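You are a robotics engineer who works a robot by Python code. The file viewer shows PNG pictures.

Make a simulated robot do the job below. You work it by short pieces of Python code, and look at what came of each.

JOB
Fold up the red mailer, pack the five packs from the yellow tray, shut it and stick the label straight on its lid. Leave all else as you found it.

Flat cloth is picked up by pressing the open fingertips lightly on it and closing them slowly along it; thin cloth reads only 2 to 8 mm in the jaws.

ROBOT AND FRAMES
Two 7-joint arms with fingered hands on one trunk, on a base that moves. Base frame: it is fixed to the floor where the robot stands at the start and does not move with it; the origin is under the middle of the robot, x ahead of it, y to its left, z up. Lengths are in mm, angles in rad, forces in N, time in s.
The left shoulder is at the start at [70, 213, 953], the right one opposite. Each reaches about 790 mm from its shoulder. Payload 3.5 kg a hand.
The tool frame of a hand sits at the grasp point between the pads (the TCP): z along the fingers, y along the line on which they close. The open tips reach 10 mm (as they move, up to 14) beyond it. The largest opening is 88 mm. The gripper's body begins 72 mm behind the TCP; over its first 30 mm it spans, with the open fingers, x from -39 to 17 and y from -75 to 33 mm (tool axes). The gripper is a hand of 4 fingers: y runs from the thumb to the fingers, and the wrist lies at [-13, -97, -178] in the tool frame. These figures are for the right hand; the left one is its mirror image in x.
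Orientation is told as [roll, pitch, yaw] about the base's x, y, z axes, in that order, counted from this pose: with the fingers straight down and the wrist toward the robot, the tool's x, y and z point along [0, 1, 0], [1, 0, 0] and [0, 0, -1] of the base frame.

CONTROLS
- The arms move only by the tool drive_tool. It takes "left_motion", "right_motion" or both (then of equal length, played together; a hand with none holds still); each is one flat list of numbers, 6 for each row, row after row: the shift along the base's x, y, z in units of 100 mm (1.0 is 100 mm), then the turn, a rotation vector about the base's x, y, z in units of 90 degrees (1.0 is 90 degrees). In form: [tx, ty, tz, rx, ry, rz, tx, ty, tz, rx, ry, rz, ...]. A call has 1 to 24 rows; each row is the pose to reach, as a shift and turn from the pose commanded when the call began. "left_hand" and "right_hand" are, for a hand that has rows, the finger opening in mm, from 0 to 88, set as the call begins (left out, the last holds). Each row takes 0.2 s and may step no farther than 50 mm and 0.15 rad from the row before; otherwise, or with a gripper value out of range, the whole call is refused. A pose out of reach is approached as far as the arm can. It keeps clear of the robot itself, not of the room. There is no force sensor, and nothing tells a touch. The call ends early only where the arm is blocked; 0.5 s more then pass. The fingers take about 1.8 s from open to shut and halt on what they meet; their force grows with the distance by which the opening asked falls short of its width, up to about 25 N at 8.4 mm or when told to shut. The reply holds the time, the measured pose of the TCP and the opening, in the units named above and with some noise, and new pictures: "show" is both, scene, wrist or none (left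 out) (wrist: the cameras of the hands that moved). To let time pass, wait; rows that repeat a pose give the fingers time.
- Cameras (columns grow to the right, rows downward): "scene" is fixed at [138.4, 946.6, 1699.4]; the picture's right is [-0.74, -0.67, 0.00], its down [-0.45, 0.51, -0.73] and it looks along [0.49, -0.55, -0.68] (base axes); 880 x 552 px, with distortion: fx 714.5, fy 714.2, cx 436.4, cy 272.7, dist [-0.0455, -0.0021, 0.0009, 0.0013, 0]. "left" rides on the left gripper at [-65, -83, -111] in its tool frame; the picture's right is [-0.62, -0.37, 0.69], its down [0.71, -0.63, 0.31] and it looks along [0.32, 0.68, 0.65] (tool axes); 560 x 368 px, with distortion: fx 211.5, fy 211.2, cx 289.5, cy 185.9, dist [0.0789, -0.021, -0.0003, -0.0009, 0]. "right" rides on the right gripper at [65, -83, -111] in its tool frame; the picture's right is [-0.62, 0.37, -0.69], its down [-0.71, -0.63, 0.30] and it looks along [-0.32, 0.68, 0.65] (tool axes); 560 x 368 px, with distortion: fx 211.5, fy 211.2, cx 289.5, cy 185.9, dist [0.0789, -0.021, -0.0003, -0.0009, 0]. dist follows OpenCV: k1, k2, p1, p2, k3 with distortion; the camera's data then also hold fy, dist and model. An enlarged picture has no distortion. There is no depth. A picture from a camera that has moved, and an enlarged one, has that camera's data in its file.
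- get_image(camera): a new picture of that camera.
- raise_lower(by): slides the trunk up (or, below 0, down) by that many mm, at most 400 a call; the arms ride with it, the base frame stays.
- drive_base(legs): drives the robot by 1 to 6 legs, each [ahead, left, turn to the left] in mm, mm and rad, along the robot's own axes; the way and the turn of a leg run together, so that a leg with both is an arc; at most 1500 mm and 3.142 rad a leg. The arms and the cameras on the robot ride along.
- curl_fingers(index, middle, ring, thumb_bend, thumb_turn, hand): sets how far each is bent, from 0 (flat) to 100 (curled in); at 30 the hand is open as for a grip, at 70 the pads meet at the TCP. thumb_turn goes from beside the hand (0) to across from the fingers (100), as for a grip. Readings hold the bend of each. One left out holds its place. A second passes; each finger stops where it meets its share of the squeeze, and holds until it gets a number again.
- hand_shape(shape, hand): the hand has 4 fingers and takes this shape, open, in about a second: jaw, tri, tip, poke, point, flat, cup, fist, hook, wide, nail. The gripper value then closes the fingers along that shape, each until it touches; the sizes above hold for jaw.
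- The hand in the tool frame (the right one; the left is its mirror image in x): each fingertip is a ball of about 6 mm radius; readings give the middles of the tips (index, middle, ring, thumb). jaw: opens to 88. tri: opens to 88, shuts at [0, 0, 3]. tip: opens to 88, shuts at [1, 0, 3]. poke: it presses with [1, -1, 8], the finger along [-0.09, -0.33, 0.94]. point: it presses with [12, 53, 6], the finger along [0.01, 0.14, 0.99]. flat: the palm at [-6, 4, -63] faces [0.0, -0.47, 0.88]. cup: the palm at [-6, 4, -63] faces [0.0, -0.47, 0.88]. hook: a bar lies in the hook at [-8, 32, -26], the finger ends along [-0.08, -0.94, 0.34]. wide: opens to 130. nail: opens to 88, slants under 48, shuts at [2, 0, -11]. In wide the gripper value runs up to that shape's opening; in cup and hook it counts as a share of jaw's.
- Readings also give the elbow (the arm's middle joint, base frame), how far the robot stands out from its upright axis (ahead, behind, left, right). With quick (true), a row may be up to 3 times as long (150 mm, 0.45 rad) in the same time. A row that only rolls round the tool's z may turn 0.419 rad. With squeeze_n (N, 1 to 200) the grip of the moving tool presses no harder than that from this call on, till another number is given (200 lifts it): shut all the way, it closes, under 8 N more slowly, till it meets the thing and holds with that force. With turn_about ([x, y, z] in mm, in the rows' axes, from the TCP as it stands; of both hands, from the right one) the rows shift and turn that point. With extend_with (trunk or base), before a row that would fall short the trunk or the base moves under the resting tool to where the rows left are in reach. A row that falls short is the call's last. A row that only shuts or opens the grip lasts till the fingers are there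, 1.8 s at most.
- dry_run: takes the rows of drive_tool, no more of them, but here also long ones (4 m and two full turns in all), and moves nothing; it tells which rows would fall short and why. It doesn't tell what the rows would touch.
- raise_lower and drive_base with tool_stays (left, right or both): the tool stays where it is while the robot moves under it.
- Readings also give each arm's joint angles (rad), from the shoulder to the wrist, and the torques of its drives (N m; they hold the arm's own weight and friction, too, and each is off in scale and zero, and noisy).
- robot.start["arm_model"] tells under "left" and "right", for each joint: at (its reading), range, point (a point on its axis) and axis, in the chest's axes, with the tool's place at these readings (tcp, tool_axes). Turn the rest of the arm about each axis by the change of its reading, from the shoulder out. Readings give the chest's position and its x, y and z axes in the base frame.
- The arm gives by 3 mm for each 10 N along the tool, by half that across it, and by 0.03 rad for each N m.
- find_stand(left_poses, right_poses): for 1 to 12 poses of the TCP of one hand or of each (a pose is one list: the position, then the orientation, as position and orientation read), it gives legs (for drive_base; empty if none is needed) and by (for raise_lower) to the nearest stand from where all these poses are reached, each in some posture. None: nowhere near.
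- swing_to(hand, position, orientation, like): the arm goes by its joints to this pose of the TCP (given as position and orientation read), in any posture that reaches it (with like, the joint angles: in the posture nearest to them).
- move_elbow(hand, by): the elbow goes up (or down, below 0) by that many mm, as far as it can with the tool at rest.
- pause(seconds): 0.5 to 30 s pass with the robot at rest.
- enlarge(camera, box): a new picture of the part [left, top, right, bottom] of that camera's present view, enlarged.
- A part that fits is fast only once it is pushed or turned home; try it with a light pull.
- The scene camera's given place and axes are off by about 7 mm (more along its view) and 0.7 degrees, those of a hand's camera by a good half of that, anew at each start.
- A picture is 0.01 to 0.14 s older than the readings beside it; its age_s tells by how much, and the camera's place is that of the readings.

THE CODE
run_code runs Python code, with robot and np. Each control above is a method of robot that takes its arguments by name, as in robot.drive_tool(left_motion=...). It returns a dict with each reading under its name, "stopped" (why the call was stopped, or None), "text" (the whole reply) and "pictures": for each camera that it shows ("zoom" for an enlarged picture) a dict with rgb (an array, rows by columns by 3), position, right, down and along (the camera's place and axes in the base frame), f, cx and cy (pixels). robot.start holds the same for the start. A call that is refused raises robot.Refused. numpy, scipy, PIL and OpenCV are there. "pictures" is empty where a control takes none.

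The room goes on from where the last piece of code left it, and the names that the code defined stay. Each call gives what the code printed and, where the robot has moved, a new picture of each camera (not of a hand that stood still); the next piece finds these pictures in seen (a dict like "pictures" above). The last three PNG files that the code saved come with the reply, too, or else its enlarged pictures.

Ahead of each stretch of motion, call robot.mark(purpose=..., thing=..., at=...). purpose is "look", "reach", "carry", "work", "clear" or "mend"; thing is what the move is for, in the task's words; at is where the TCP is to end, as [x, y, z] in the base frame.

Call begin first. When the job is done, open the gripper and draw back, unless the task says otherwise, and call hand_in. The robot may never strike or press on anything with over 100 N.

Request:
begin()

```text
The code runs in /workdir/runs/start0.
t: 0.0
left_position: [509.0, 237.3, 920.0]
left_orientation: [0.0, 0.002, 0.001]
left_gripper_width: 87.7
left_shape: jaw
left_bend: [30.0, 30.0, 30.0, 30.0, 97.0]
left_fingertips: [[-5.5, 49.6, 2.5], [8.5, 49.6, 3.4], [22.7, 50.1, -0.1], [0.3, -50.3, 1.1]]
left_joint angles: [2.965, 0.045, -0.098, 1.979, -0.044, -0.339, -0.086]
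left_joint torques: [7.27, -0.73, -0.45, -4.96, -0.03, 0.67, 0.0]
left_elbow: [151.2, 229.8, 1237.2]
right_position: [530.8, -169.2, 982.2]
right_orientation: [-0.001, 0.003, 0.001]
right_gripper_width: 87.7
right_shape: jaw
right_bend: [30.0, 30.0, 30.0, 30.0, 97.0]
right_fingertips: [[4.7, 49.2, 2.0], [-9.5, 49.8, 2.7], [-21.9, 50.4, -0.7], [-0.1, -50.0, 1.2]]
right_joint angles: [2.965, -0.223, -0.164, 1.763, -0.319, -0.545, 0.22]
right_joint torques: [10.33, 0.94, -2.07, -6.17, 0.18, 0.53, 0.12]
right_elbow: [150.0, -152.4, 1231.9]
trunk travel left (down, up): [-516.0, 324.0]
robot x, y, heading: [2.4, -1.7, 0.001]
stands out: [594.0, 265.0, 288.0, 276.0]
chest position: [1.9, 0.8, 952.2]
chest axes: [[1.0, 0.0, -0.0025], [0.0, 1.0, -0.0004], [0.0025, 0.0004, 1.0]]
at 0 s; pictures: scene, right, left
```

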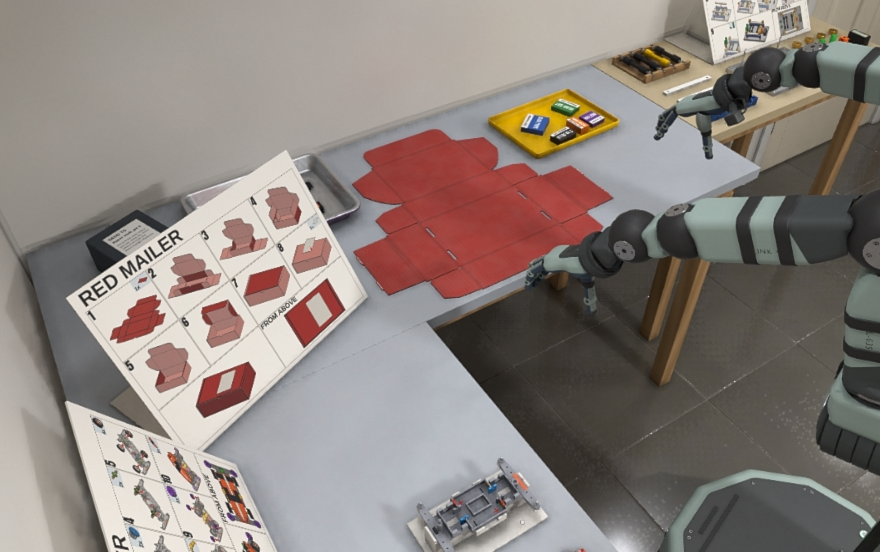

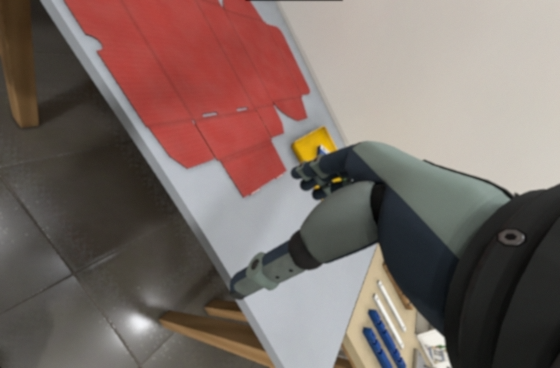

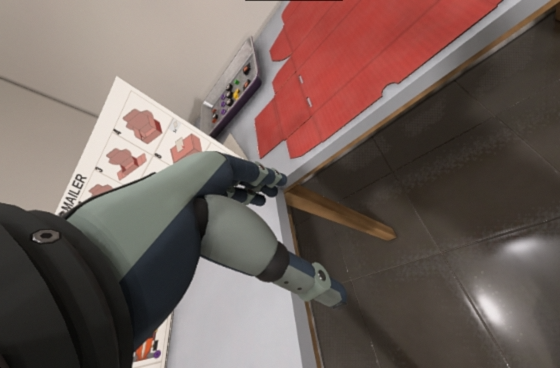

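```python
from PIL import Image
import cv2
print(robot.start.keys())
print(robot.start['arm_model'])
def sv(r,name,key='zoom'):
    Image.fromarray(r['pictures'][key]['rgb']).save(name)
r=robot.enlarge(camera='scene',box=[60,140,380,460]); sv(r,'a.png'); print(r['text']); print({k:v for k,v in r['pictures']['zoom'].items() if k!='rgb'})
r=robot.enlarge(camera='scene',box=[340,110,640,310]); sv(r,'b.png')
r=robot.enlarge(camera='scene',box=[480,80,630,170]); sv(r,'c.png')
```

```text
dict_keys(['stopped', 'text', 't', 'left_position', 'left_orientation', 'left_gripper_width', 'left_shape', 'left_bend', 'left_fingertips', 'left_joint angles', 'left_joint torques', 'left_elbow', 'right_position', 'right_orientation', 'right_gripper_width', 'right_shape', 'right_bend', 'right_fingertips', 'right_joint angles', 'right_joint torques', 'right_elbow', 'trunk travel left (down, up)', 'robot x, y, heading', 'stands out', 'chest position', 'chest axes', 'pictures', 'arm_model'])
{'left': {'at': [2.96479, 0.04573, -0.09774, 1.97851, -0.04311, -0.33859, -0.08552], 'range': [[-1.15192, 2.96706], [-0.40143, 2.56563], [-2.56563, 2.56563], [0.03491, 2.51327], [-1.46608, 1.46608], [-2.00713, 2.00713], [-3.00197, 3.00197]], 'point': [[67.6, 145.0, 0.4], [67.6, 212.5, 0.4], [83.0, 216.6, 87.5], [147.1, 228.8, 285.6], [346.9, 246.9, 187.3], [407.2, 249.0, 147.4], [440.5, 249.0, 103.7]], 'axis': [[0.0, -1.0, -0.0004], [-0.9848, -0.0001, 0.1734], [-0.1732, -0.0454, -0.9838], [-0.1039, 0.9942, -0.0276], [0.5473, 0.0803, 0.8331], [0.0681, -0.9964, 0.0514], [-0.605, -0.0003, 0.7962]], 'slides': [False, False, False, False, False, False, False], 'tcp': [504.8, 236.5, -30.0], 'tool_axes': [[0.0, 1.0, 0.0003], [1.0, 0.0, 0.004], [0.004, 0.0003, -1.0]]}, 'right': {'at': [2.96514, -0.22323, -0.16424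, 1.76226, -0.3187, -0.54402, 0.21974], 'range': [[-1.15192, 2.96706], [-0.40143, 2.56563], [-2.56563, 2.56563], [0.03491, 2.51327], [-1.46608, 1.46608], [-2.00713, 2.00713], [-3.00197, 3.00197]], 'point': [[67.6, -145.8, 0.3], [67.6, -213.2, 0.3], [82.6, -193.7, 85.3], [145.7, -152.6, 279.8], [361.5, -191.2, 236.4], [428.0, -183.1, 209.3], [461.3, -183.1, 165.5]], 'axis': [[0.0, -1.0, -0.0004], [0.9849, 0.0001, -0.1731], [0.1688, 0.221, 0.9606], [0.1232, 0.9622, -0.243], [-0.3517, -0.1866, -0.9173], [0.1737, -0.9759, 0.1319], [0.605, 0.0, -0.7962]], 'slides': [False, False, False, False, False, False, False], 'tcp': [525.6, -170.5, 31.8], 'tool_axes': [[-0.0002, 1.0, -0.0001], [1.0, 0.0002, 0.004], [0.004, -0.0001, -1.0]]}}
1.68 times; it has an f, cx and cy of its own
{'position': array([ 138.4,  946.6, 1699.4]), 'right': array([-0.745 , -0.6671,  0.    ]), 'down': array([-0.4543,  0.5074, -0.7323]), 'along': array([ 0.4885, -0.5455, -0.681 ]), 'f': 1203.1, 'cx': 779.9, 'cy': 227.6, 'age_s': 0.11}
at 0 s; pictures: a.png, b.png, c.png
```

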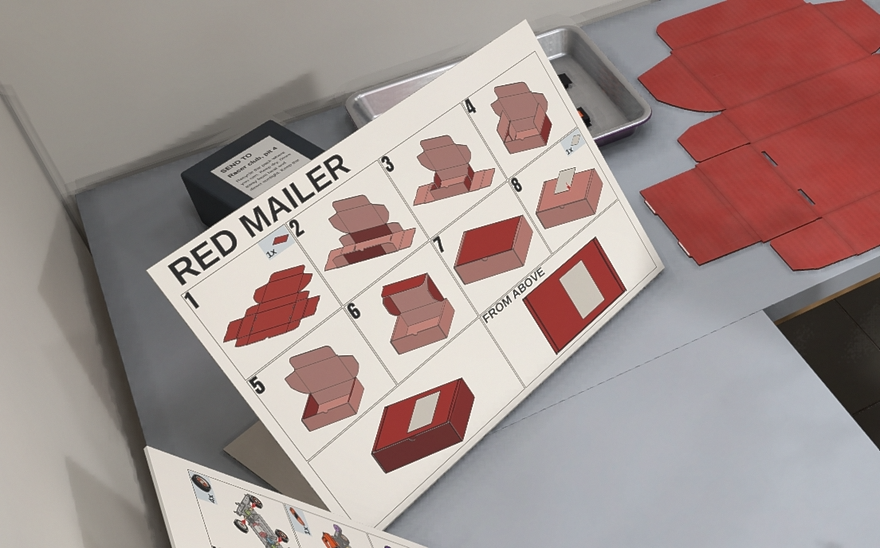

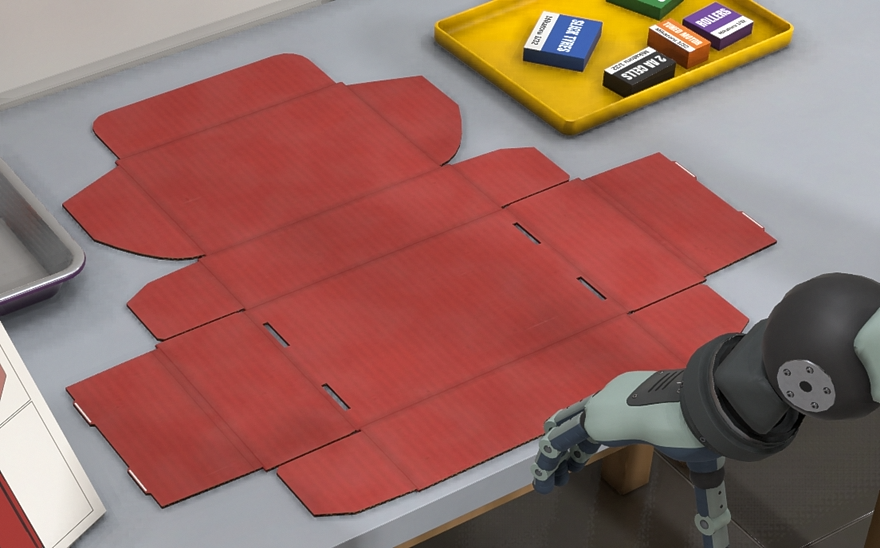

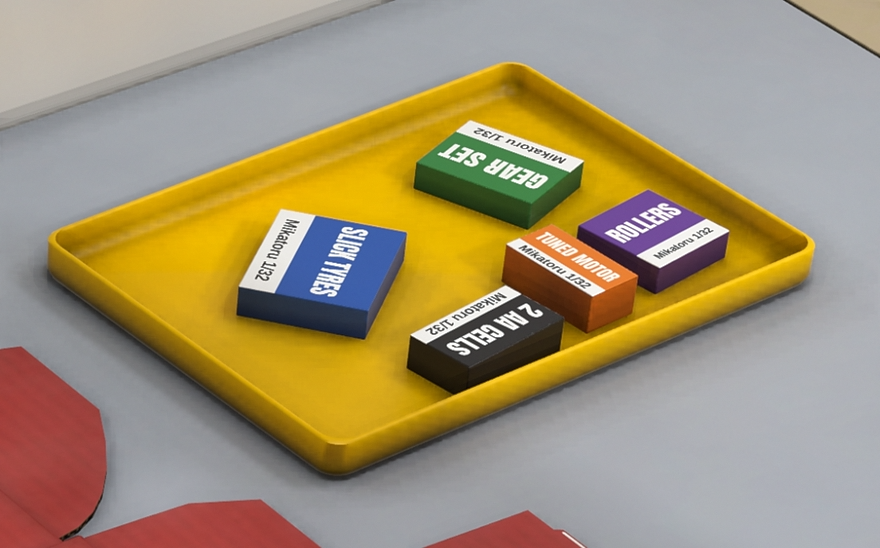

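```python
r=robot.enlarge(camera='scene',box=[150,180,340,300]); sv(r,'a.png')
r=robot.enlarge(camera='scene',box=[130,255,350,425]); sv(r,'b.png')
r=robot.enlarge(camera='scene',box=[70,190,210,290]); sv(r,'c.png')
```

```text
at 0 s; pictures: a.png, b.png, c.png
```

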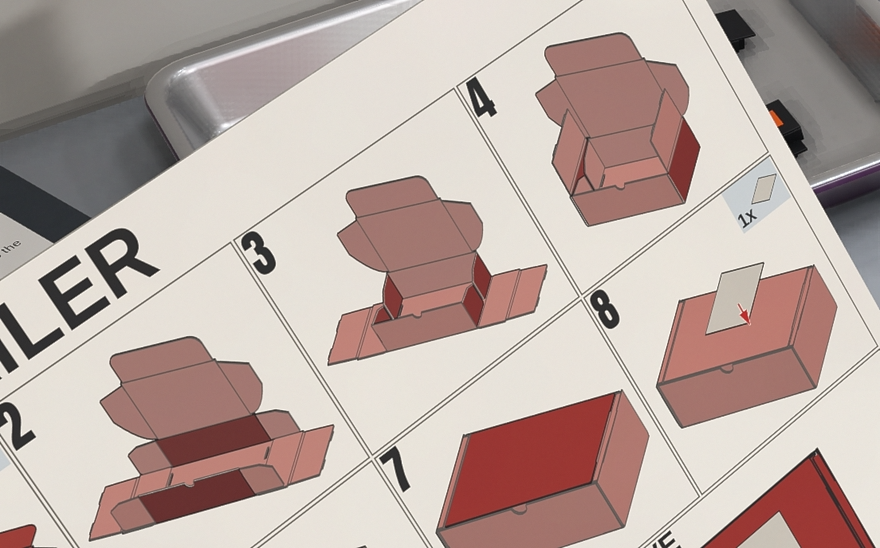

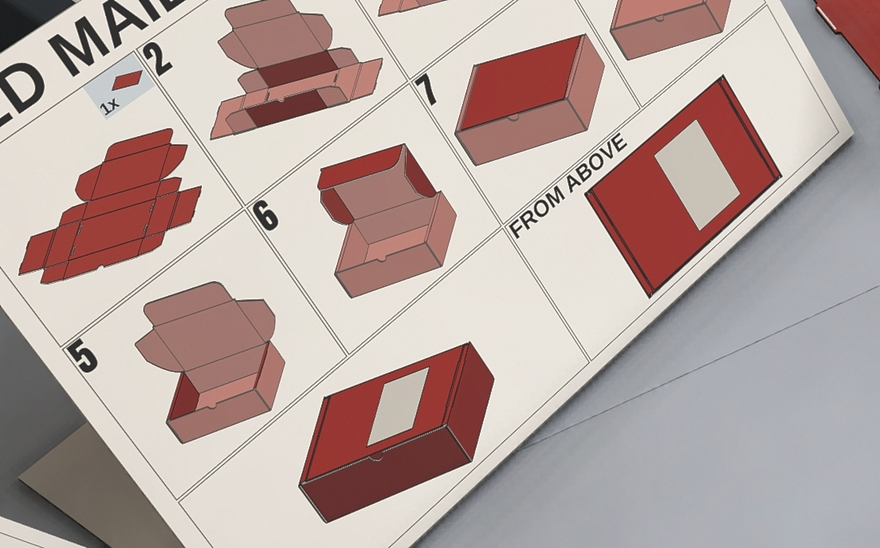

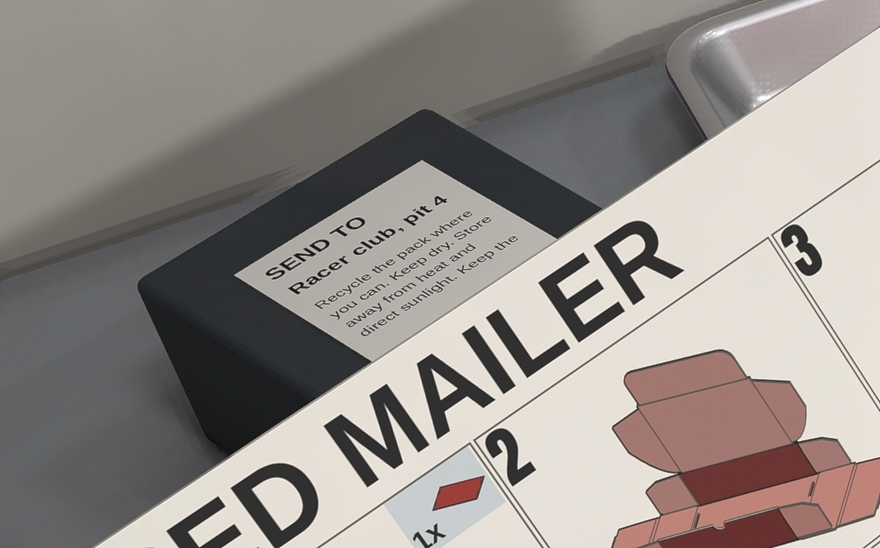

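```python
import pickle
S=robot.start
for k,p in S['pictures'].items(): print(k,{a:b for a,b in p.items() if a!='rgb'})
Z={}
def zoom(cam,box,name):
    r=robot.enlarge(camera=cam,box=box); p=r['pictures']['zoom']; Z[name]=p
    Image.fromarray(p['rgb']).save(name+'.png'); print(name,p['rgb'].shape,p['f'],p['cx'],p['cy']); return p
zoom('left',[170,0,480,200],'l0')
zoom('right',[40,0,360,210],'r0')
zoom('scene',[340,110,640,310],'s0')
```

```text
scene {'position': array([ 138.4,  946.6, 1699.4]), 'right': array([-0.745 , -0.6671,  0.    ]), 'down': array([-0.4543,  0.5074, -0.7323]), 'along': array([ 0.4885, -0.5455, -0.681 ]), 'f': 714.5, 'cx': 436.4, 'cy': 272.7, 'fy': 714.2, 'dist': array([-0.0455, -0.0021,  0.0009,  0.0013,  0.    ]), 'model': 'radial', 'age_s': 0.11}
right {'position': array([ 448.5, -103.2, 1092. ]), 'right': array([ 0.3702, -0.6176,  0.6939]), 'down': array([-0.6301, -0.7158, -0.3009]), 'along': array([ 0.6825, -0.3259, -0.6542]), 'f': 211.5, 'cx': 289.5, 'cy': 185.9, 'fy': 211.2, 'dist': array([ 0.0789, -0.021 , -0.0003, -0.0009,  0.    ]), 'model': 'radial', 'age_s': 0.125}
left {'position': array([ 426.7,  171.6, 1030.5]), 'right': array([-0.3693, -0.6192, -0.693 ]), 'down': array([-0.63  ,  0.715 , -0.3031]), 'along': array([ 0.6832,  0.3246, -0.6542]), 'f': 211.5, 'cx': 289.5, 'cy': 185.9, 'fy': 211.2, 'dist': array([ 0.0789, -0.021 , -0.0003, -0.0009,  0.    ]), 'model': 'radial', 'age_s': 0.121}
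l0 (369, 560, 3) 396.0 218.5 332.4
r0 (369, 560, 3) 387.9 430.0 325.1
s0 (548, 880, 3) 1948.0 292.9 446.5
at 0 s; pictures: l0.png, r0.png, s0.png
```

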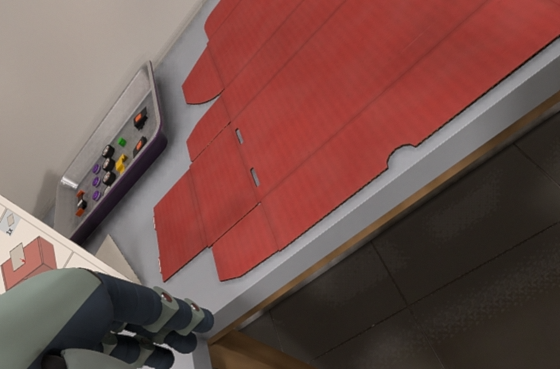

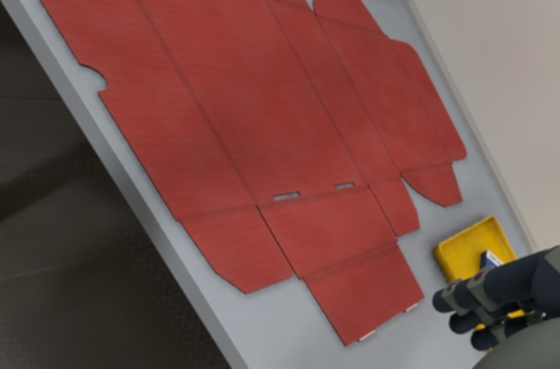

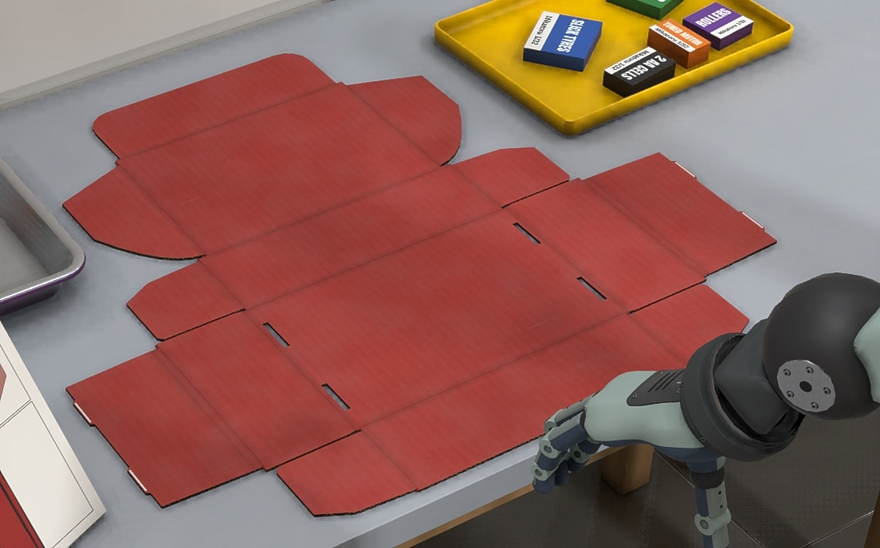

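```python
np.set_printoptions(precision=1,suppress=True,linewidth=160)
def ray(p,u,v):
    if 'dist' in p and p.get('dist') is not None and np.any(p['dist']):
        K=np.array([[p['f'],0,p['cx']],[0,p.get('fy',p['f']),p['cy']],[0,0,1]])
        x,y=cv2.undistortPoints(np.array([[[u,v]]],float),K,np.array(p['dist'],float))[0,0]
    else:
        x=(u-p['cx'])/p['f']; y=(v-p['cy'])/p.get('fy',p['f'])
    d=np.array(p['along'])+x*np.array(p['right'])+y*np.array(p['down'])
    return np.array(p['position'],float),d/np.linalg.norm(d)
def onz(p,u,v,z):
    o,d=ray(p,u,v); return o+d*(z-o[2])/d[2]
def proj(p,X):
    X=np.atleast_2d(np.array(X,float))-np.array(p['position'])
    c=np.stack([X@np.array(p['right']),X@np.array(p['down']),X@np.array(p['along'])],1)
    x=c[:,0]/c[:,2]; y=c[:,1]/c[:,2]
    if 'dist' in p and p.get('dist') is not None:
        k1,k2,p1,p2,k3=p['dist']; r2=x*x+y*y; s=1+k1*r2+k2*r2**2+k3*r2**3
        x,y=x*s+2*p1*x*y+p2*(r2+2*x*x), y*s+p1*(r2+2*y*y)+2*p2*x*y
    return np.stack([p['f']*x+p['cx'],p.get('fy',p['f'])*y+p['cy']],1)
def tri(*obs):
    A=np.zeros((3,3));b=np.zeros(3);R=[]
    for p,u,v in obs:
        o,d=ray(p,u,v);M=np.eye(3)-np.outer(d,d);A+=M;b+=M@o;R.append((o,M))
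    X=np.linalg.solve(A,b); return X,[round(float(np.linalg.norm(M@(X-o))),1) for o,M in R]
s0,l0,r0=Z['s0'],Z['l0'],Z['r0']
print('L slot near',tri((s0,336,396),(l0,255,178)))
print('L slot far',tri((s0,276,334),(l0,240,136)))
print('L inner near corner',tri((s0,162,507),(l0,164,283)))
print('L inner far corner',tri((s0,66,389),(l0,154,208)))
print('L dust tip',tri((s0,63,206),(l0,183,87)))
print('R slot near',tri((s0,592,288),(r0,287,197)))
print('R slot far',tri((s0,527,233),(r0,345,186)))
print('R inner near corner',tri((s0,777,241),(r0,346,347)))
print('R inner far corner',tri((s0,659,153),(r0,424,298)))
print('R ear',tri((s0,750,321),(r0,246,293)))
print('notch', tri((l0,387,171),(r0,80,65)), tri((l0,417,144),(r0,98,92)))
```

```text
L slot near (array([797.7, 164.2, 788.4]), [6.2, 6.2])
L slot far (array([878.1, 139.4, 785.6]), [5.8, 5.8])
L inner near corner (array([813.5, 321.6, 787.1]), [4.2, 4.2])
L inner far corner (array([950.1, 281.3, 785.8]), [3.5, 3.5])
L dust tip (array([1115.8,  130. ,  782.5]), [4.2, 4.2])
R slot near (array([731.4, -52.7, 794.7]), [4.7, 4.7])
R slot far (array([809.4, -75.7, 793.5]), [4.8, 4.8])
R inner near corner (array([ 655.1, -186.7,  801.4]), [5.0, 5.0])
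R inner far corner (array([ 792. , -230.4,  794. ]), [6.9, 6.9])
R ear (array([622.4, -95.2, 799.2]), [2.7, 2.7])
notch (array([668.8, 101.5, 779.1]), [2.8, 2.8]) (array([659.8,  77.8, 784.1]), [2.9, 2.9])
at 0 s; pictures: none, as the robot has not moved
```

```python
def topview(p,z,x0,x1,y0,y1,s=1.5,yaw=0,org=(0,0)):
    # image: up = +x, left = +y
    H=int((x1-x0)*s);W=int((y1-y0)*s)
    xx=x1-(np.arange(H)+.5)/s; yy=y1-(np.arange(W)+.5)/s
    Xg,Yg=np.meshgrid(xx,yy,indexing='ij')
    c,sn=np.cos(yaw),np.sin(yaw)
    P=np.stack([org[0]+c*Xg.ravel()-sn*Yg.ravel(),org[1]+sn*Xg.ravel()+c*Yg.ravel(),np.full(H*W,z)],1)
    uv=proj(p,P).astype(np.float32)
    bad=((P-p['position'])@p['along'])<1
    uv[bad]=-10
    return cv2.remap(p['rgb'],uv[:,0].reshape(H,W),uv[:,1].reshape(H,W),cv2.INTER_CUBIC)
def grid(img,x0,x1,y0,y1,s,step=50):
    img=img.copy()
    for x in range(int(np.ceil(x0/step))*step,int(x1)+1,step):
        v=int((x1-x)*s); cv2.line(img,(0,v),(8,v),(255,255,0),1); cv2.putText(img,str(x),(10,v+4),0,0.4,(255,255,0),1)
        for y in range(int(np.ceil(y0/step))*step,int(y1)+1,step):
            u=int((y1-y)*s); cv2.drawMarker(img,(u,v),(0,255,255),cv2.MARKER_CROSS,5,1)
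    for y in range(int(np.ceil(y0/step))*step,int(y1)+1,step):
        u=int((y1-y)*s); cv2.putText(img,str(y),(u-12,12),0,0.4,(255,255,0),1)
    return img
sc=S['pictures']['scene']
T=topview(sc,787,200,1300,-650,1000,0.7)
Image.fromarray(grid(T,200,1300,-650,1000,0.7,100)).save('top.png')
T=topview(s0,787,570,1200,-330,380,1.5)
Image.fromarray(grid(T,570,1200,-330,380,1.5,50)).save('top2.png')
```

```text
at 0 s; pictures: top.png, top2.png
```

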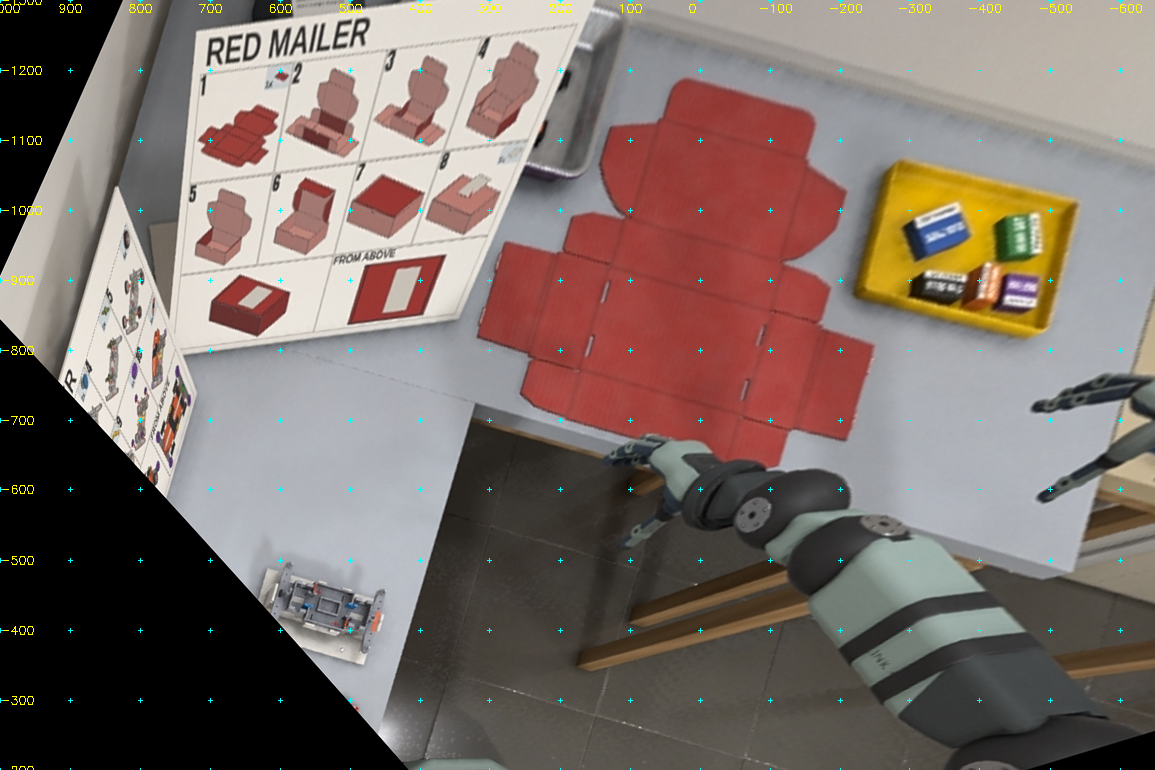

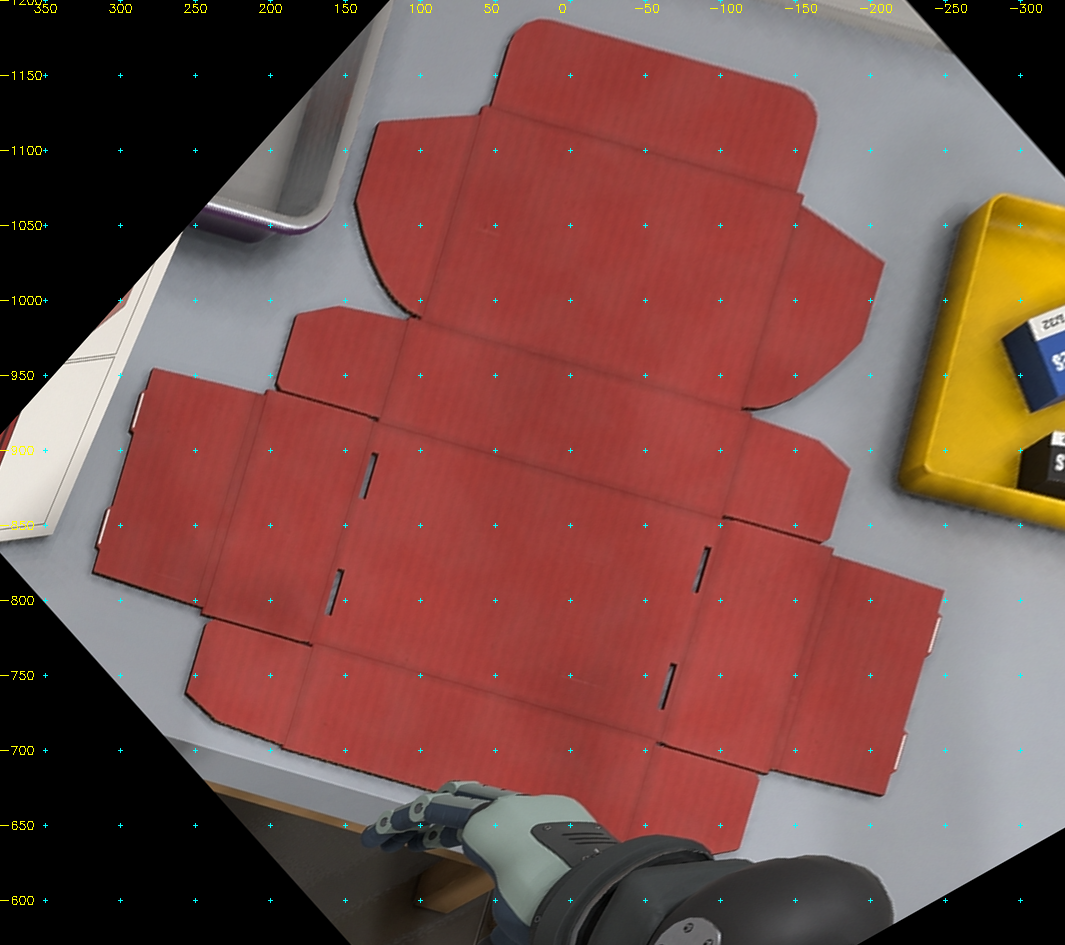

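```python
zoom('scene',[345,215,485,305],'s1')
zoom('scene',[490,145,630,235],'s2')
zoom('scene',[345,115,505,215],'s3')
```

```text
s1 (548, 880, 3) 4347.8 570.6 351.7
s2 (548, 880, 3) 4323.6 -310.3 776.8
s3 (548, 880, 3) 3891.3 502.7 862.8
at 0 s; pictures: s1.png, s2.png, s3.png
```

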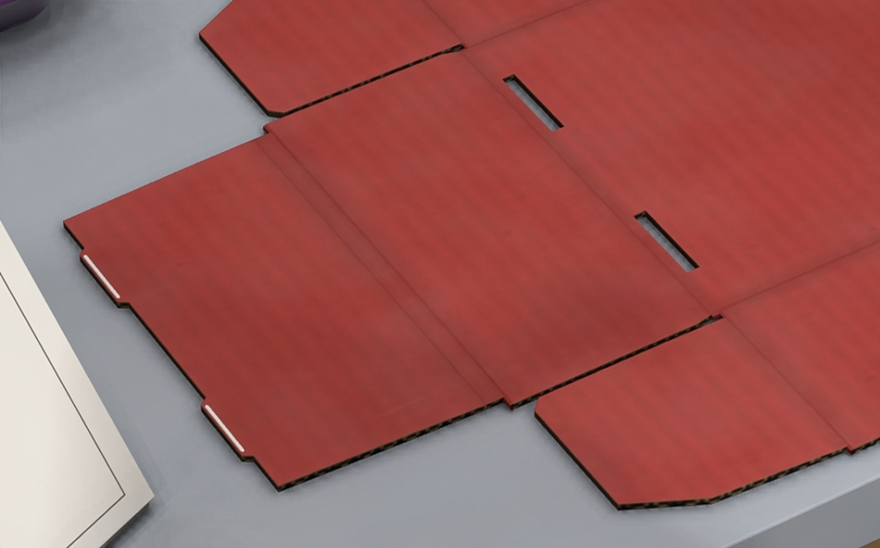

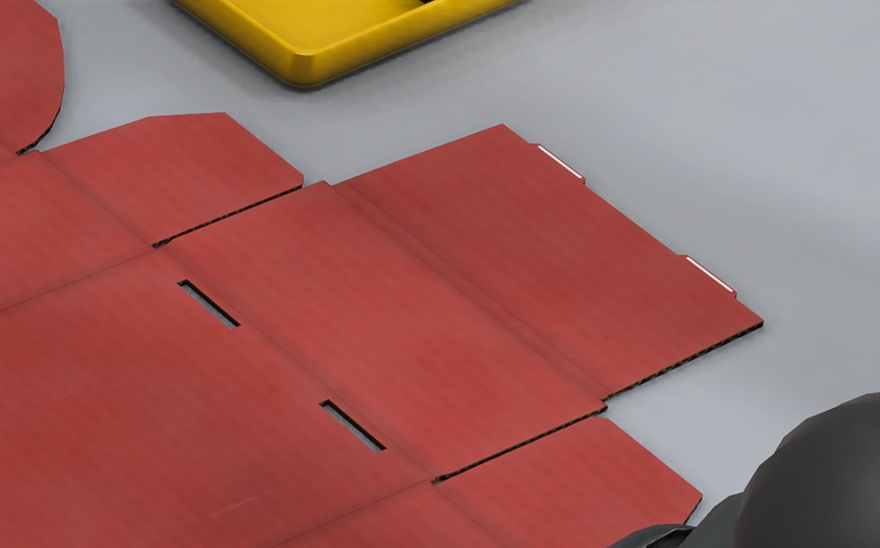

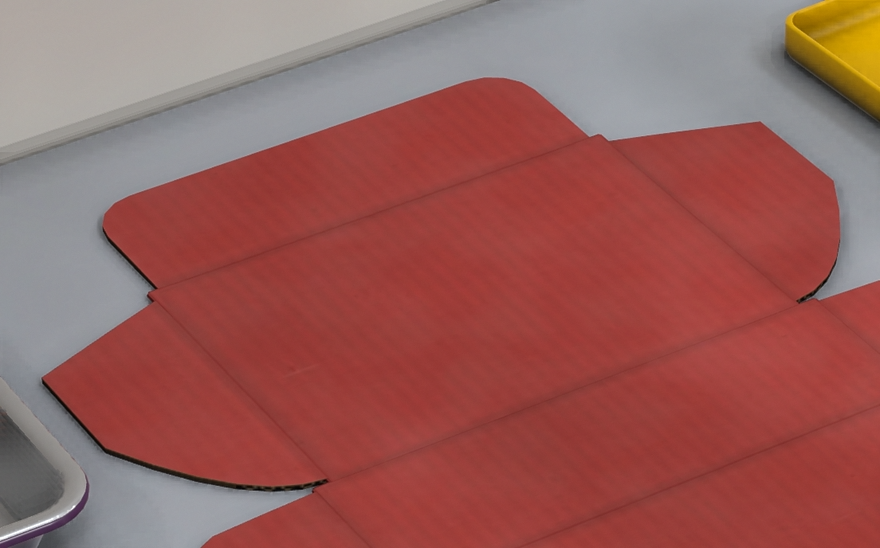

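```python
zoom('left',[240,60,370,165],'l1')
zoom('right',[165,95,305,205],'r1')
zoom('left',[250,0,350,70],'l2')
```

```text
l1 (369, 560, 3) 762.6 224.9 443.5
r1 (369, 560, 3) 716.5 459.4 304.2
l2 (369, 560, 3) 1211.0 221.2 1016.9
at 0 s; pictures: l1.png, r1.png, l2.png
```

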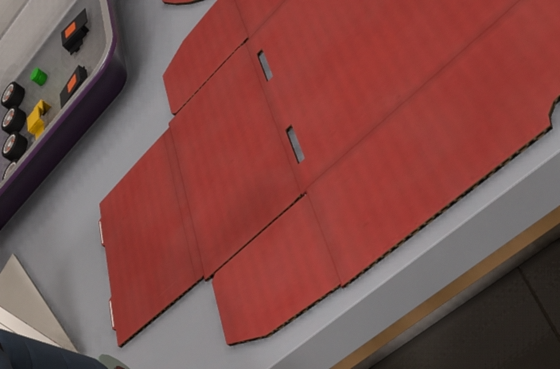

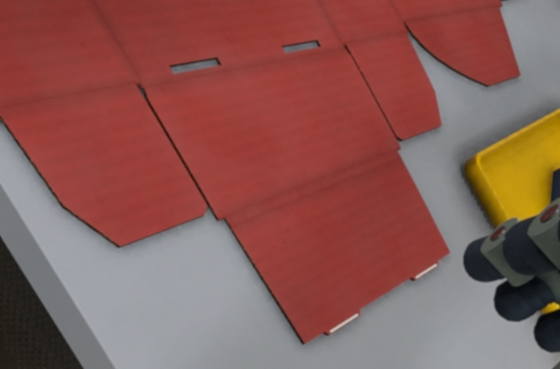

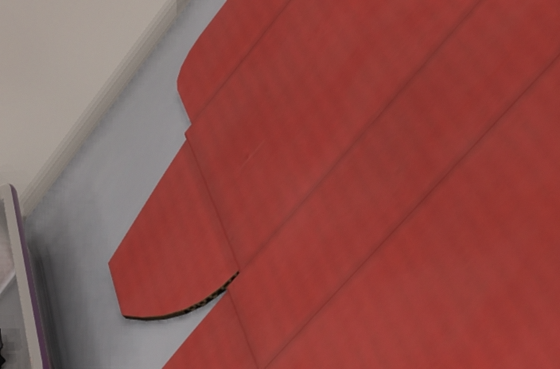

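```python
zoom('right',[205,10,325,130],'r2')
zoom('left',[300,40,440,170],'l3')
zoom('right',[60,20,200,170],'r3')
```

```text
r2 (369, 560, 3) 685.7 357.4 547.5
l3 (369, 560, 3) 618.3 51.6 414.0
r3 (369, 560, 3) 543.2 667.0 407.3
at 0 s; pictures: r2.png, l3.png, r3.png
```

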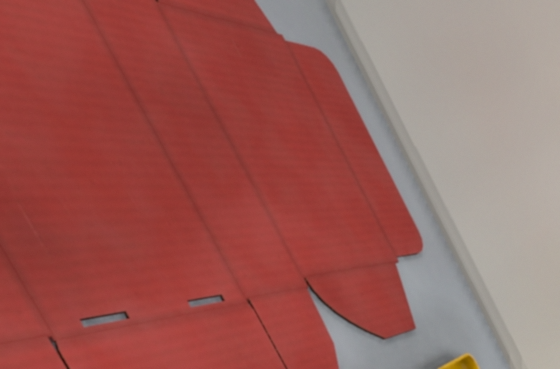

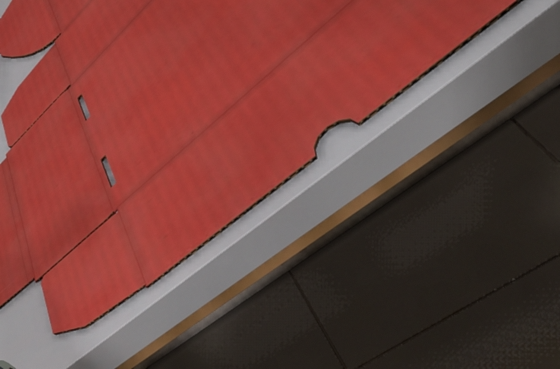

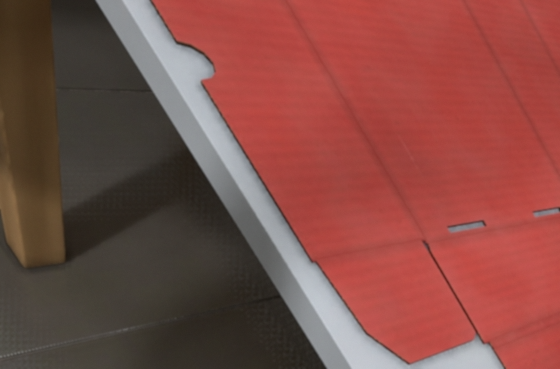

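```python
from scipy.optimize import least_squares
from scipy.spatial.transform import Rotation as Rot
OBS={
'Lin_n':[('s1',278,486),('l1',119,344)],'Lin_f':[('s1',64,221),('l1',100,204)],
'Lout_n':[('s1',511,405),('l1',205,277)],'Lout_f':[('s1',264,125),('l1',169,122)],
'LFear':[('s1',620,505),('l1',227,343)],'LFear2':[('s1',709,499),('l1',268,333)],
'LFtop':[('s1',850,450),('l1',343,285)],'LFb':[('s1',716,316),('l1',304,193)],'LBb':[('s1',464,47),('l1',247,40)],
'LBear':[('s1',199,34),('l1',163,76)],'Lsn':[('s1',666,241),('l1',295.5,144.5)],'Lsf':[('s1',533,102),('l1',265,66)],
'Ld_f':[('s3',42,378),('l2',109,263)],'Ld_n':[('s3',105,448),('l2',123,316)],'Llid_f':[('s3',148,292),('l2',185,133),('r2',283,37)],'Llid_n':[('s3',327,481),('l2',239,271)],
'Rin_n':[('s2',764,321),('r1',304,343)],'Rin_f':[('s2',502,124),('r1',450,254)],
'Rout_n':[('s2',606,407),('r1',219,219)],'Rout_f':[('s2',324,181),('r1',400,149)],
'RFear':[('s2',703,494),('r1',120,246)],'RFb':[('s2',434,481),('r1',140,85)],'RBb':[('s2',155,245),('r1',346,45)],
'RBear':[('s2',226,112),('r1',441,125)],'Rsn':[('s2',353,425),('r1',195,66)],'Rsf':[('s2',209,304),('r1',301,46)],
'Rd_f':[('s3',761,122),('r1',520,76)],'Rd_n':[('s3',834,180),('r1',487,85)],'Rlid_f':[('s3',601,135),('r2',398,261)],'Rlid_n':[('s3',800,300),('r2',307,281)],
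'nL':[('l3',316,157),('r3',176,42)],'nR':[('l3',360,122),('r3',203,80)]}
def corr(p,c):
    # c: rotvec(3) and shift(3) in the camera's own axes
    A=np.stack([p['right'],p['down'],p['along']],1).astype(float)
    A2=A@Rot.from_rotvec(c[:3]).as_matrix()
    q=dict(p); q['position']=np.array(p['position'])+A@c[3:]; q['right'],q['down'],q['along']=A2.T
    return q
names=list(OBS); X0=np.array([tri(*[(Z[n],u,v) for n,u,v in OBS[k]])[0] for k in names])
flat=['LFb','LBb','RFb','RBb','Lsn','Lsf','Rsn','Rsf']
def res(x):
    C={'s':x[:6],'l':x[6:12],'r':x[12:18]}; X=x[19:].reshape(-1,3); r=[]
    for k,P in zip(names,X):
        for n,u,v in OBS[k]:
            q=corr(Z[n],C[n[0]]); r+=list((proj(q,P)[0]-[u,v])/(2.0 if n[0]=='s' else 1.2))
        if k in flat: r.append((P[2]-x[18])/0.5)
    r+=list(x[:3]/0.008)+list(x[3:6]/[4,4,7])
    for o in (6,12): r+=list(x[o:o+3]/0.005)+list(x[o+3:o+6]/2.5)
    return np.array(r)
sol=least_squares(res,np.r_[np.zeros(18),788,X0.ravel()],x_scale='jac')
x=sol.x; print(sol.cost); 
with np.printoptions(precision=4): print(x[:18].reshape(3,6),x[18])
cov=np.linalg.inv(sol.jac.T@sol.jac); print('sd z',cov[18,18]**.5)
CC={'scene':x[:6].copy(),'left':x[6:12].copy(),'right':x[12:18].copy()}
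PX=dict(zip(names,x[19:].reshape(-1,3)))
O=np.mean([PX[k] for k in ['LFb','LBb','RFb','RBb']],0)
vv=PX['LFb']+PX['LBb']-PX['RFb']-PX['RBb']; yaw=np.arctan2(-vv[0],vv[1]); print(O,yaw,np.degrees(yaw))
Rz=lambda a: Rot.from_euler('z',a).as_matrix()
for k in names: print(k,Rz(-yaw)@(PX[k]-O),PX[k])
```

```text
10.070355032988953
[[-0.0081 -0.003   0.0136 -0.2008 -1.1602  1.2548]
 [-0.0015  0.0037 -0.003  -1.982  -0.4932  0.9753]
 [ 0.001  -0.0002 -0.0049 -0.9562  2.289  -0.3736]] 781.1543665831454
sd z 3.1644639931111023
[806.9  46.9 781.2] -0.2924947800832674 -16.758716428378392
Lin_n [-68.9 269.6  -0.1] [818.7 324.8 781.1]
Lin_f [ 70.6 269.9   0.5] [952.3 284.9 781.7]
Lout_n [-76.1 192.7  -0.2] [789.6 253.4 781. ]
Lout_f [ 78.8 192.8  -0.1] [938.  208.8 781. ]
LFear [-130.9  188.1    0.5] [735.9 264.7 781.7]
LFear2 [-141.5  163.5   -1.6] [718.6 244.2 779.6]
LFtop [-147.3  116.7   -1.3] [699.5 201.1 779.9]
LFb [-77.2 118.7  -0.1] [767.3 182.8 781. ]
LBb [ 77.2 118.2   0.1] [914.9 137.8 781.3]
LBear [131.2 188.6   0.1] [987.  189.7 781.2]
Lsn [-40.1 113.4  -0.1] [801.2 167.  781.1]
Lsf [ 40.5 113.5   0. ] [878.4 143.9 781.2]
Ld_f [269.1 172.1   0.4] [1114.2  134.1  781.5]
Ld_n [214.9 172.4   0. ] [1062.4  150.   781.2]
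Llid_f [298.6 109.    0. ] [1124.3   65.2  781.2]
Llid_n [151.6 109.3  -0.2] [983.7 107.8 781. ]
Rin_n [ -70.7 -270.2   -0.9] [ 661.3 -191.4  780.3]
Rin_f [  71.5 -271.4   -2.2] [ 797.2 -233.6  778.9]
Rout_n [ -77.  -193.7   -1.5] [ 677.4 -116.3  779.6]
Rout_f [  77.6 -193.8   -1.4] [ 825.4 -161.   779.7]
RFear [-131.3 -189.    -0.3] [626.7 -96.3 780.8]
RFb [ -78.  -118.6   -0.1] [698.  -44.2 781.1]
RBb [  78.  -118.3    0.1] [847.6 -88.9 781.2]
RBear [ 129.7 -188.7    0.2] [ 876.7 -171.2  781.4]
Rsn [ -41.  -113.9   -0. ] [734.9 -50.4 781.1]
Rsf [  39.6 -113.5    0. ] [812.2 -73.3 781.2]
Rd_f [ 268.1 -172.8   -0.7] [1013.8 -195.9  780.5]
Rd_n [ 212.4 -171.7    0.5] [ 960.8 -178.8  781.7]
Rlid_f [ 295.7 -108.8    0.4] [1058.8 -142.6  781.6]
Rlid_n [ 152.1 -112.    -1.1] [ 920.3 -104.2  780.1]
nL [-150.    10.7   -0.1] [666.4 100.3 781. ]
nR [-149.5  -11.9    0.7] [660.4  78.5 781.9]
at 0 s; pictures: none, as the robot has not moved
```

```python
ZT=778.2
def cz(cam,box,name):
    p=zoom(cam,box,name); q=corr(p,CC[cam]); Z[name]=q; return q
scc=corr(sc,CC['scene'])
O0=np.array([O[0],O[1],0.]); YAW=yaw
toB=lambda P:Rz(-YAW)@(np.array(P,float)-O0)
frB=lambda P:Rz(YAW)@np.array(P,float)+O0
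for n,uv in dict(inner=(427,321),tabR=(760,169),backR=(593,65),wing=(622,551),brdR=(368,296),brdL=(197,450),backL=(28,258)).items(): print(n,toB(onz(scc,*uv,ZT)),onz(scc,*uv,ZT))
l3c=corr(Z['l3'],CC['left']); r3c=corr(Z['r3'],CC['right'])
print('edge',[toB(onz(l3c,*uv,ZT)) for uv in [(67,368),(300,190),(555,4)]],[toB(onz(r3c,*uv,ZT)) for uv in [(120,0),(352,368)]])
q=cz('scene',[70,190,210,290],'lab')
B=onz(q,207,437,ZT); print('disp foot',B,toB(B))
for z in (830,850,860,870,880,900): print(z,toB(onz(q,137,283,z)),toB(onz(q,425,108,z)))
print('board top R',tri((scc,286,150),(corr(S['pictures']['left'],CC['left']),116,76)))
cz('scene',[510,200,690,330],'hl')
cz('scene',[635,40,815,170],'hr')
cz('left',[140,90,270,200],'lb')
```

```text
inner [-159.9  242.7  778.2] [723.9 325.4 778.2]
tabR [-164.9 -619.4  778.2] [ 470.4 -498.7  778.2]
backR [ 406.7 -628.9  778.2] [1015.  -672.6  778.2]
wing [-656.   240.1  778.2] [248.1 465.9 778.2]
brdR [-49.5 301.3 778.2] [846.4 349.6 778.2]
brdL [-200.   672.2  778.2] [809.3 748.2 778.2]
backL [406.5 821.7 778.2] [1433.1  716.5  778.2]
edge [array([-160. ,  186.7,  778.2]), array([-158.4,   24.5,  778.2]), array([-161.2,  -87.6,  778.2])] [array([-162.1,   34. ,  778.2]), array([-160.9, -179.9,  778.2])]
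lab (548, 880, 3) 3859.1 2059.9 454.5
disp foot [1293.6  641.1  778.2] [294.6 709.4 778.2]
830 [322.1 709.7 830. ] [367.1 598.8 830. ]
850 [294.  708.7 850. ] [338.  600.4 850. ]
860 [280.  708.3 860. ] [323.4 601.2 860. ]
870 [265.9 707.8 870. ] [308.9 602.  870. ]
880 [251.9 707.3 880. ] [294.3 602.8 880. ]
900 [223.8 706.3 900. ] [265.2 604.4 900. ]
board top R (array([ 987.4,  371.8, 1044.2]), [0.1, 0.1])
hl (548, 880, 3) 2995.2 -248.7 307.0
hr (548, 880, 3) 2922.1 -755.0 970.4
lb (369, 560, 3) 718.5 558.0 321.1
at 0 s; pictures: hl.png, hr.png, lb.png
```

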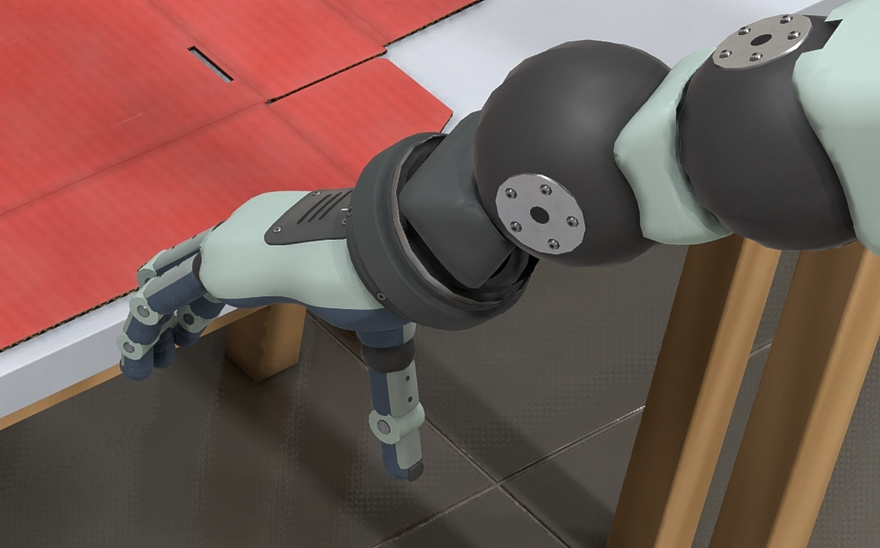

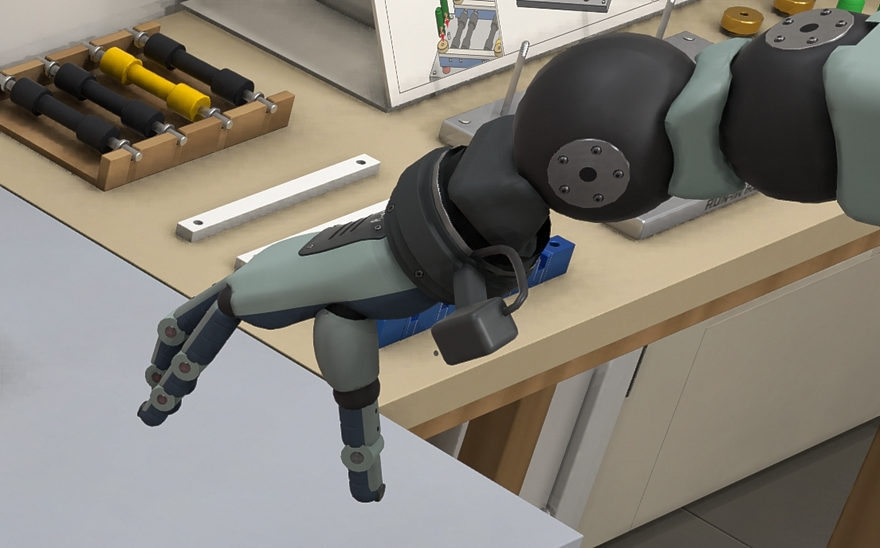

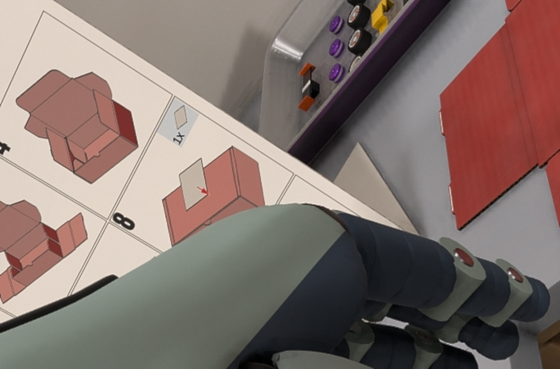

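```python
R0=np.array([[0,1,0],[1,0,0],[0,0,-1]],float).T
def o2R(o): return Rot.from_euler('xyz',o).as_matrix()@R0
def R2o(R): return Rot.from_matrix(R@R0.T).as_euler('xyz')
def onplane(p,u,v,P0,n):
    o,d=ray(p,u,v); return o+d*((np.array(P0)-o)@n)/(d@n)
Pr=np.array(S['right_position']);Rr=o2R(S['right_orientation'])
q=Z['hr']
for n,uv,xt in [('idx tip',(152,413),5),('idx dip',(163,400),11),('idx pip',(185,367),11),('idx mcp',(226,300),10),('thumb tip',(369,490),0),('thumb ip',(358,458),6),('thumb mcp',(357,393),0),('thumb base',(345,335),0),('palm edge',(290,322),15),('cam',(475,330),65),('wrist',(588,173),25),('ring',(470,225),-13)]:
    print(n,Rr.T@(onplane(q,*uv,Pr+Rr@[xt,0,0],Rr[:,0])-Pr))
for h in ('left','right'):
    P=np.array(S[h+'_position']);R=o2R(S[h+'_orientation'])
    print(h,proj(Z['hl' if h=='left' else 'hr'],[P+R@np.array(t) for t in S[h+'_fingertips']]))
cz('scene',[645,95,730,165],'hr2')
cz('right',[215,125,400,310],'hr3')
cz('scene',[640,400,880,552],'bs')
```

```text
idx tip [ 5.  55.8  8.3]
idx dip [11.  49.7 -3.8]
idx pip [ 11.   43.3 -23.2]
idx mcp [ 10.   32.8 -60. ]
thumb tip [ -0.  -45.8   8. ]
thumb ip [  6.  -39.3  -8.6]
thumb mcp [ -0.  -29.2 -34. ]
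thumb base [  0.  -17.5 -57.7]
palm edge [ 15.    1.5 -63.6]
cam [  65.   -87.6 -117. ]
wrist [  25.   -98.8 -170.6]
ring [ -13.   -50.5 -115.5]
left [[197.1 330.5]
 [175.1 352. ]
 [152.4 364.9]
 [417.5 461.7]]
right [[168.4 405.6]
 [182.3 393.3]
 [196.1 374.9]
 [382.2 480. ]]
hr2 (548, 880, 3) 5487.1 -1502.4 1380.2
hr3 (369, 560, 3) 429.0 244.7 122.7
bs (548, 880, 3) 2478.5 -701.9 -443.4
at 0 s; pictures: hr2.png, hr3.png, bs.png
```

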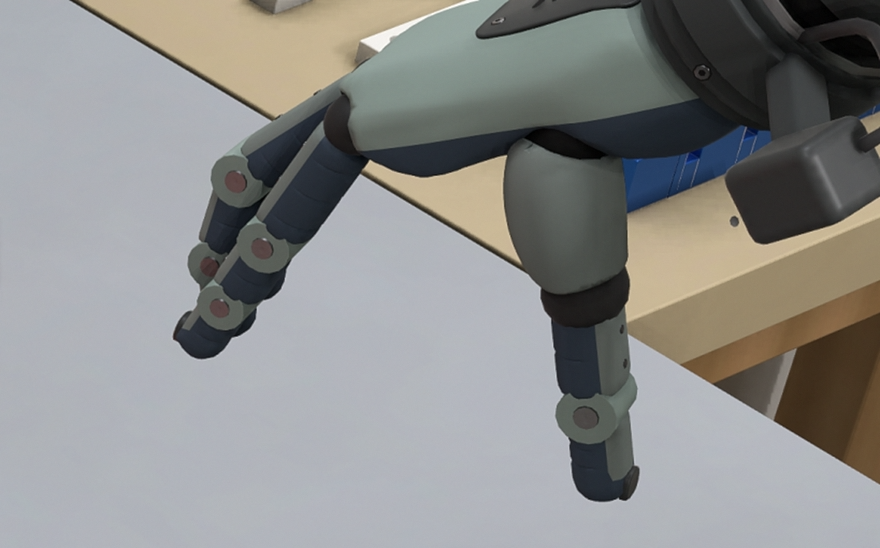

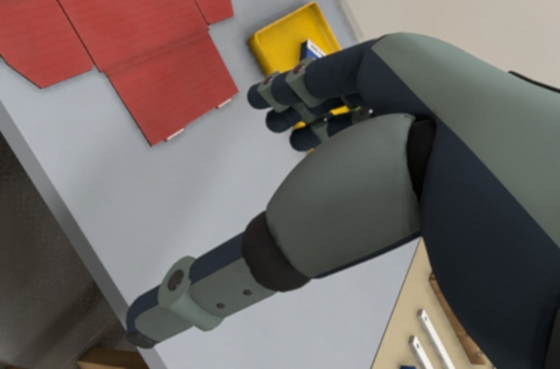

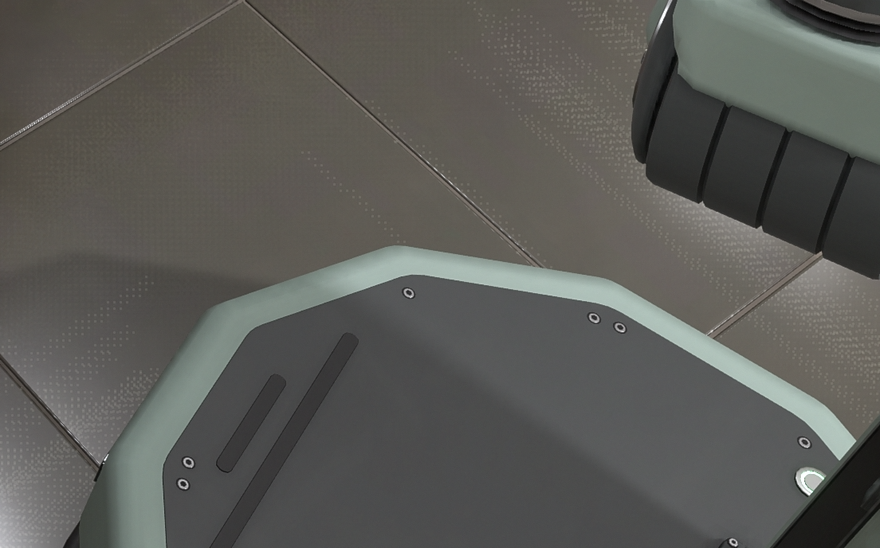

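```python
for n,cam in dict(lab='scene',hl='scene',hr='scene',hr2='scene',bs='scene',lb='left',hr3='right').items():
    for k in ('position','right','down','along'): Z[n][k]=S['pictures'][cam][k]
def mark(p,pts,name,c=None,col=(0,255,0),rad=None):
    q=corr(p,c) if c is not None else p
    im=p['rgb'].copy()
    for P in pts:
        u,v=proj(q,P)[0]; d=(np.array(P)-q['position'])@q['along']
        cv2.circle(im,(int(round(u)),int(round(v))),int(round(q['f']*(rad or 6)/d)),col,1)
    Image.fromarray(im).save(name+'.png')
def tips(r,h):
    P=np.array(r[h+'_position']);R=o2R(r[h+'_orientation'])
    return np.array([P+R@np.array(t) for t in r[h+'_fingertips']])
zoom('left',[215,150,370,320],'lt'); zoom('right',[215,150,370,310],'rt'); zoom('scene',[520,255,615,320],'hl2')
mark(Z['lt'],tips(S,'left'),'lt',CC['left']); mark(Z['rt'],tips(S,'right'),'rt',CC['right']); mark(Z['hl2'],tips(S,'left'),'hl2',CC['scene'])
```

```text
lt (369, 560, 3) 468.1 273.3 79.4
rt (369, 560, 3) 496.0 272.9 84.1
hl2 (548, 880, 3) 6009.7 -664.3 149.5
at 0 s; pictures: lt.png, rt.png, hl2.png
```

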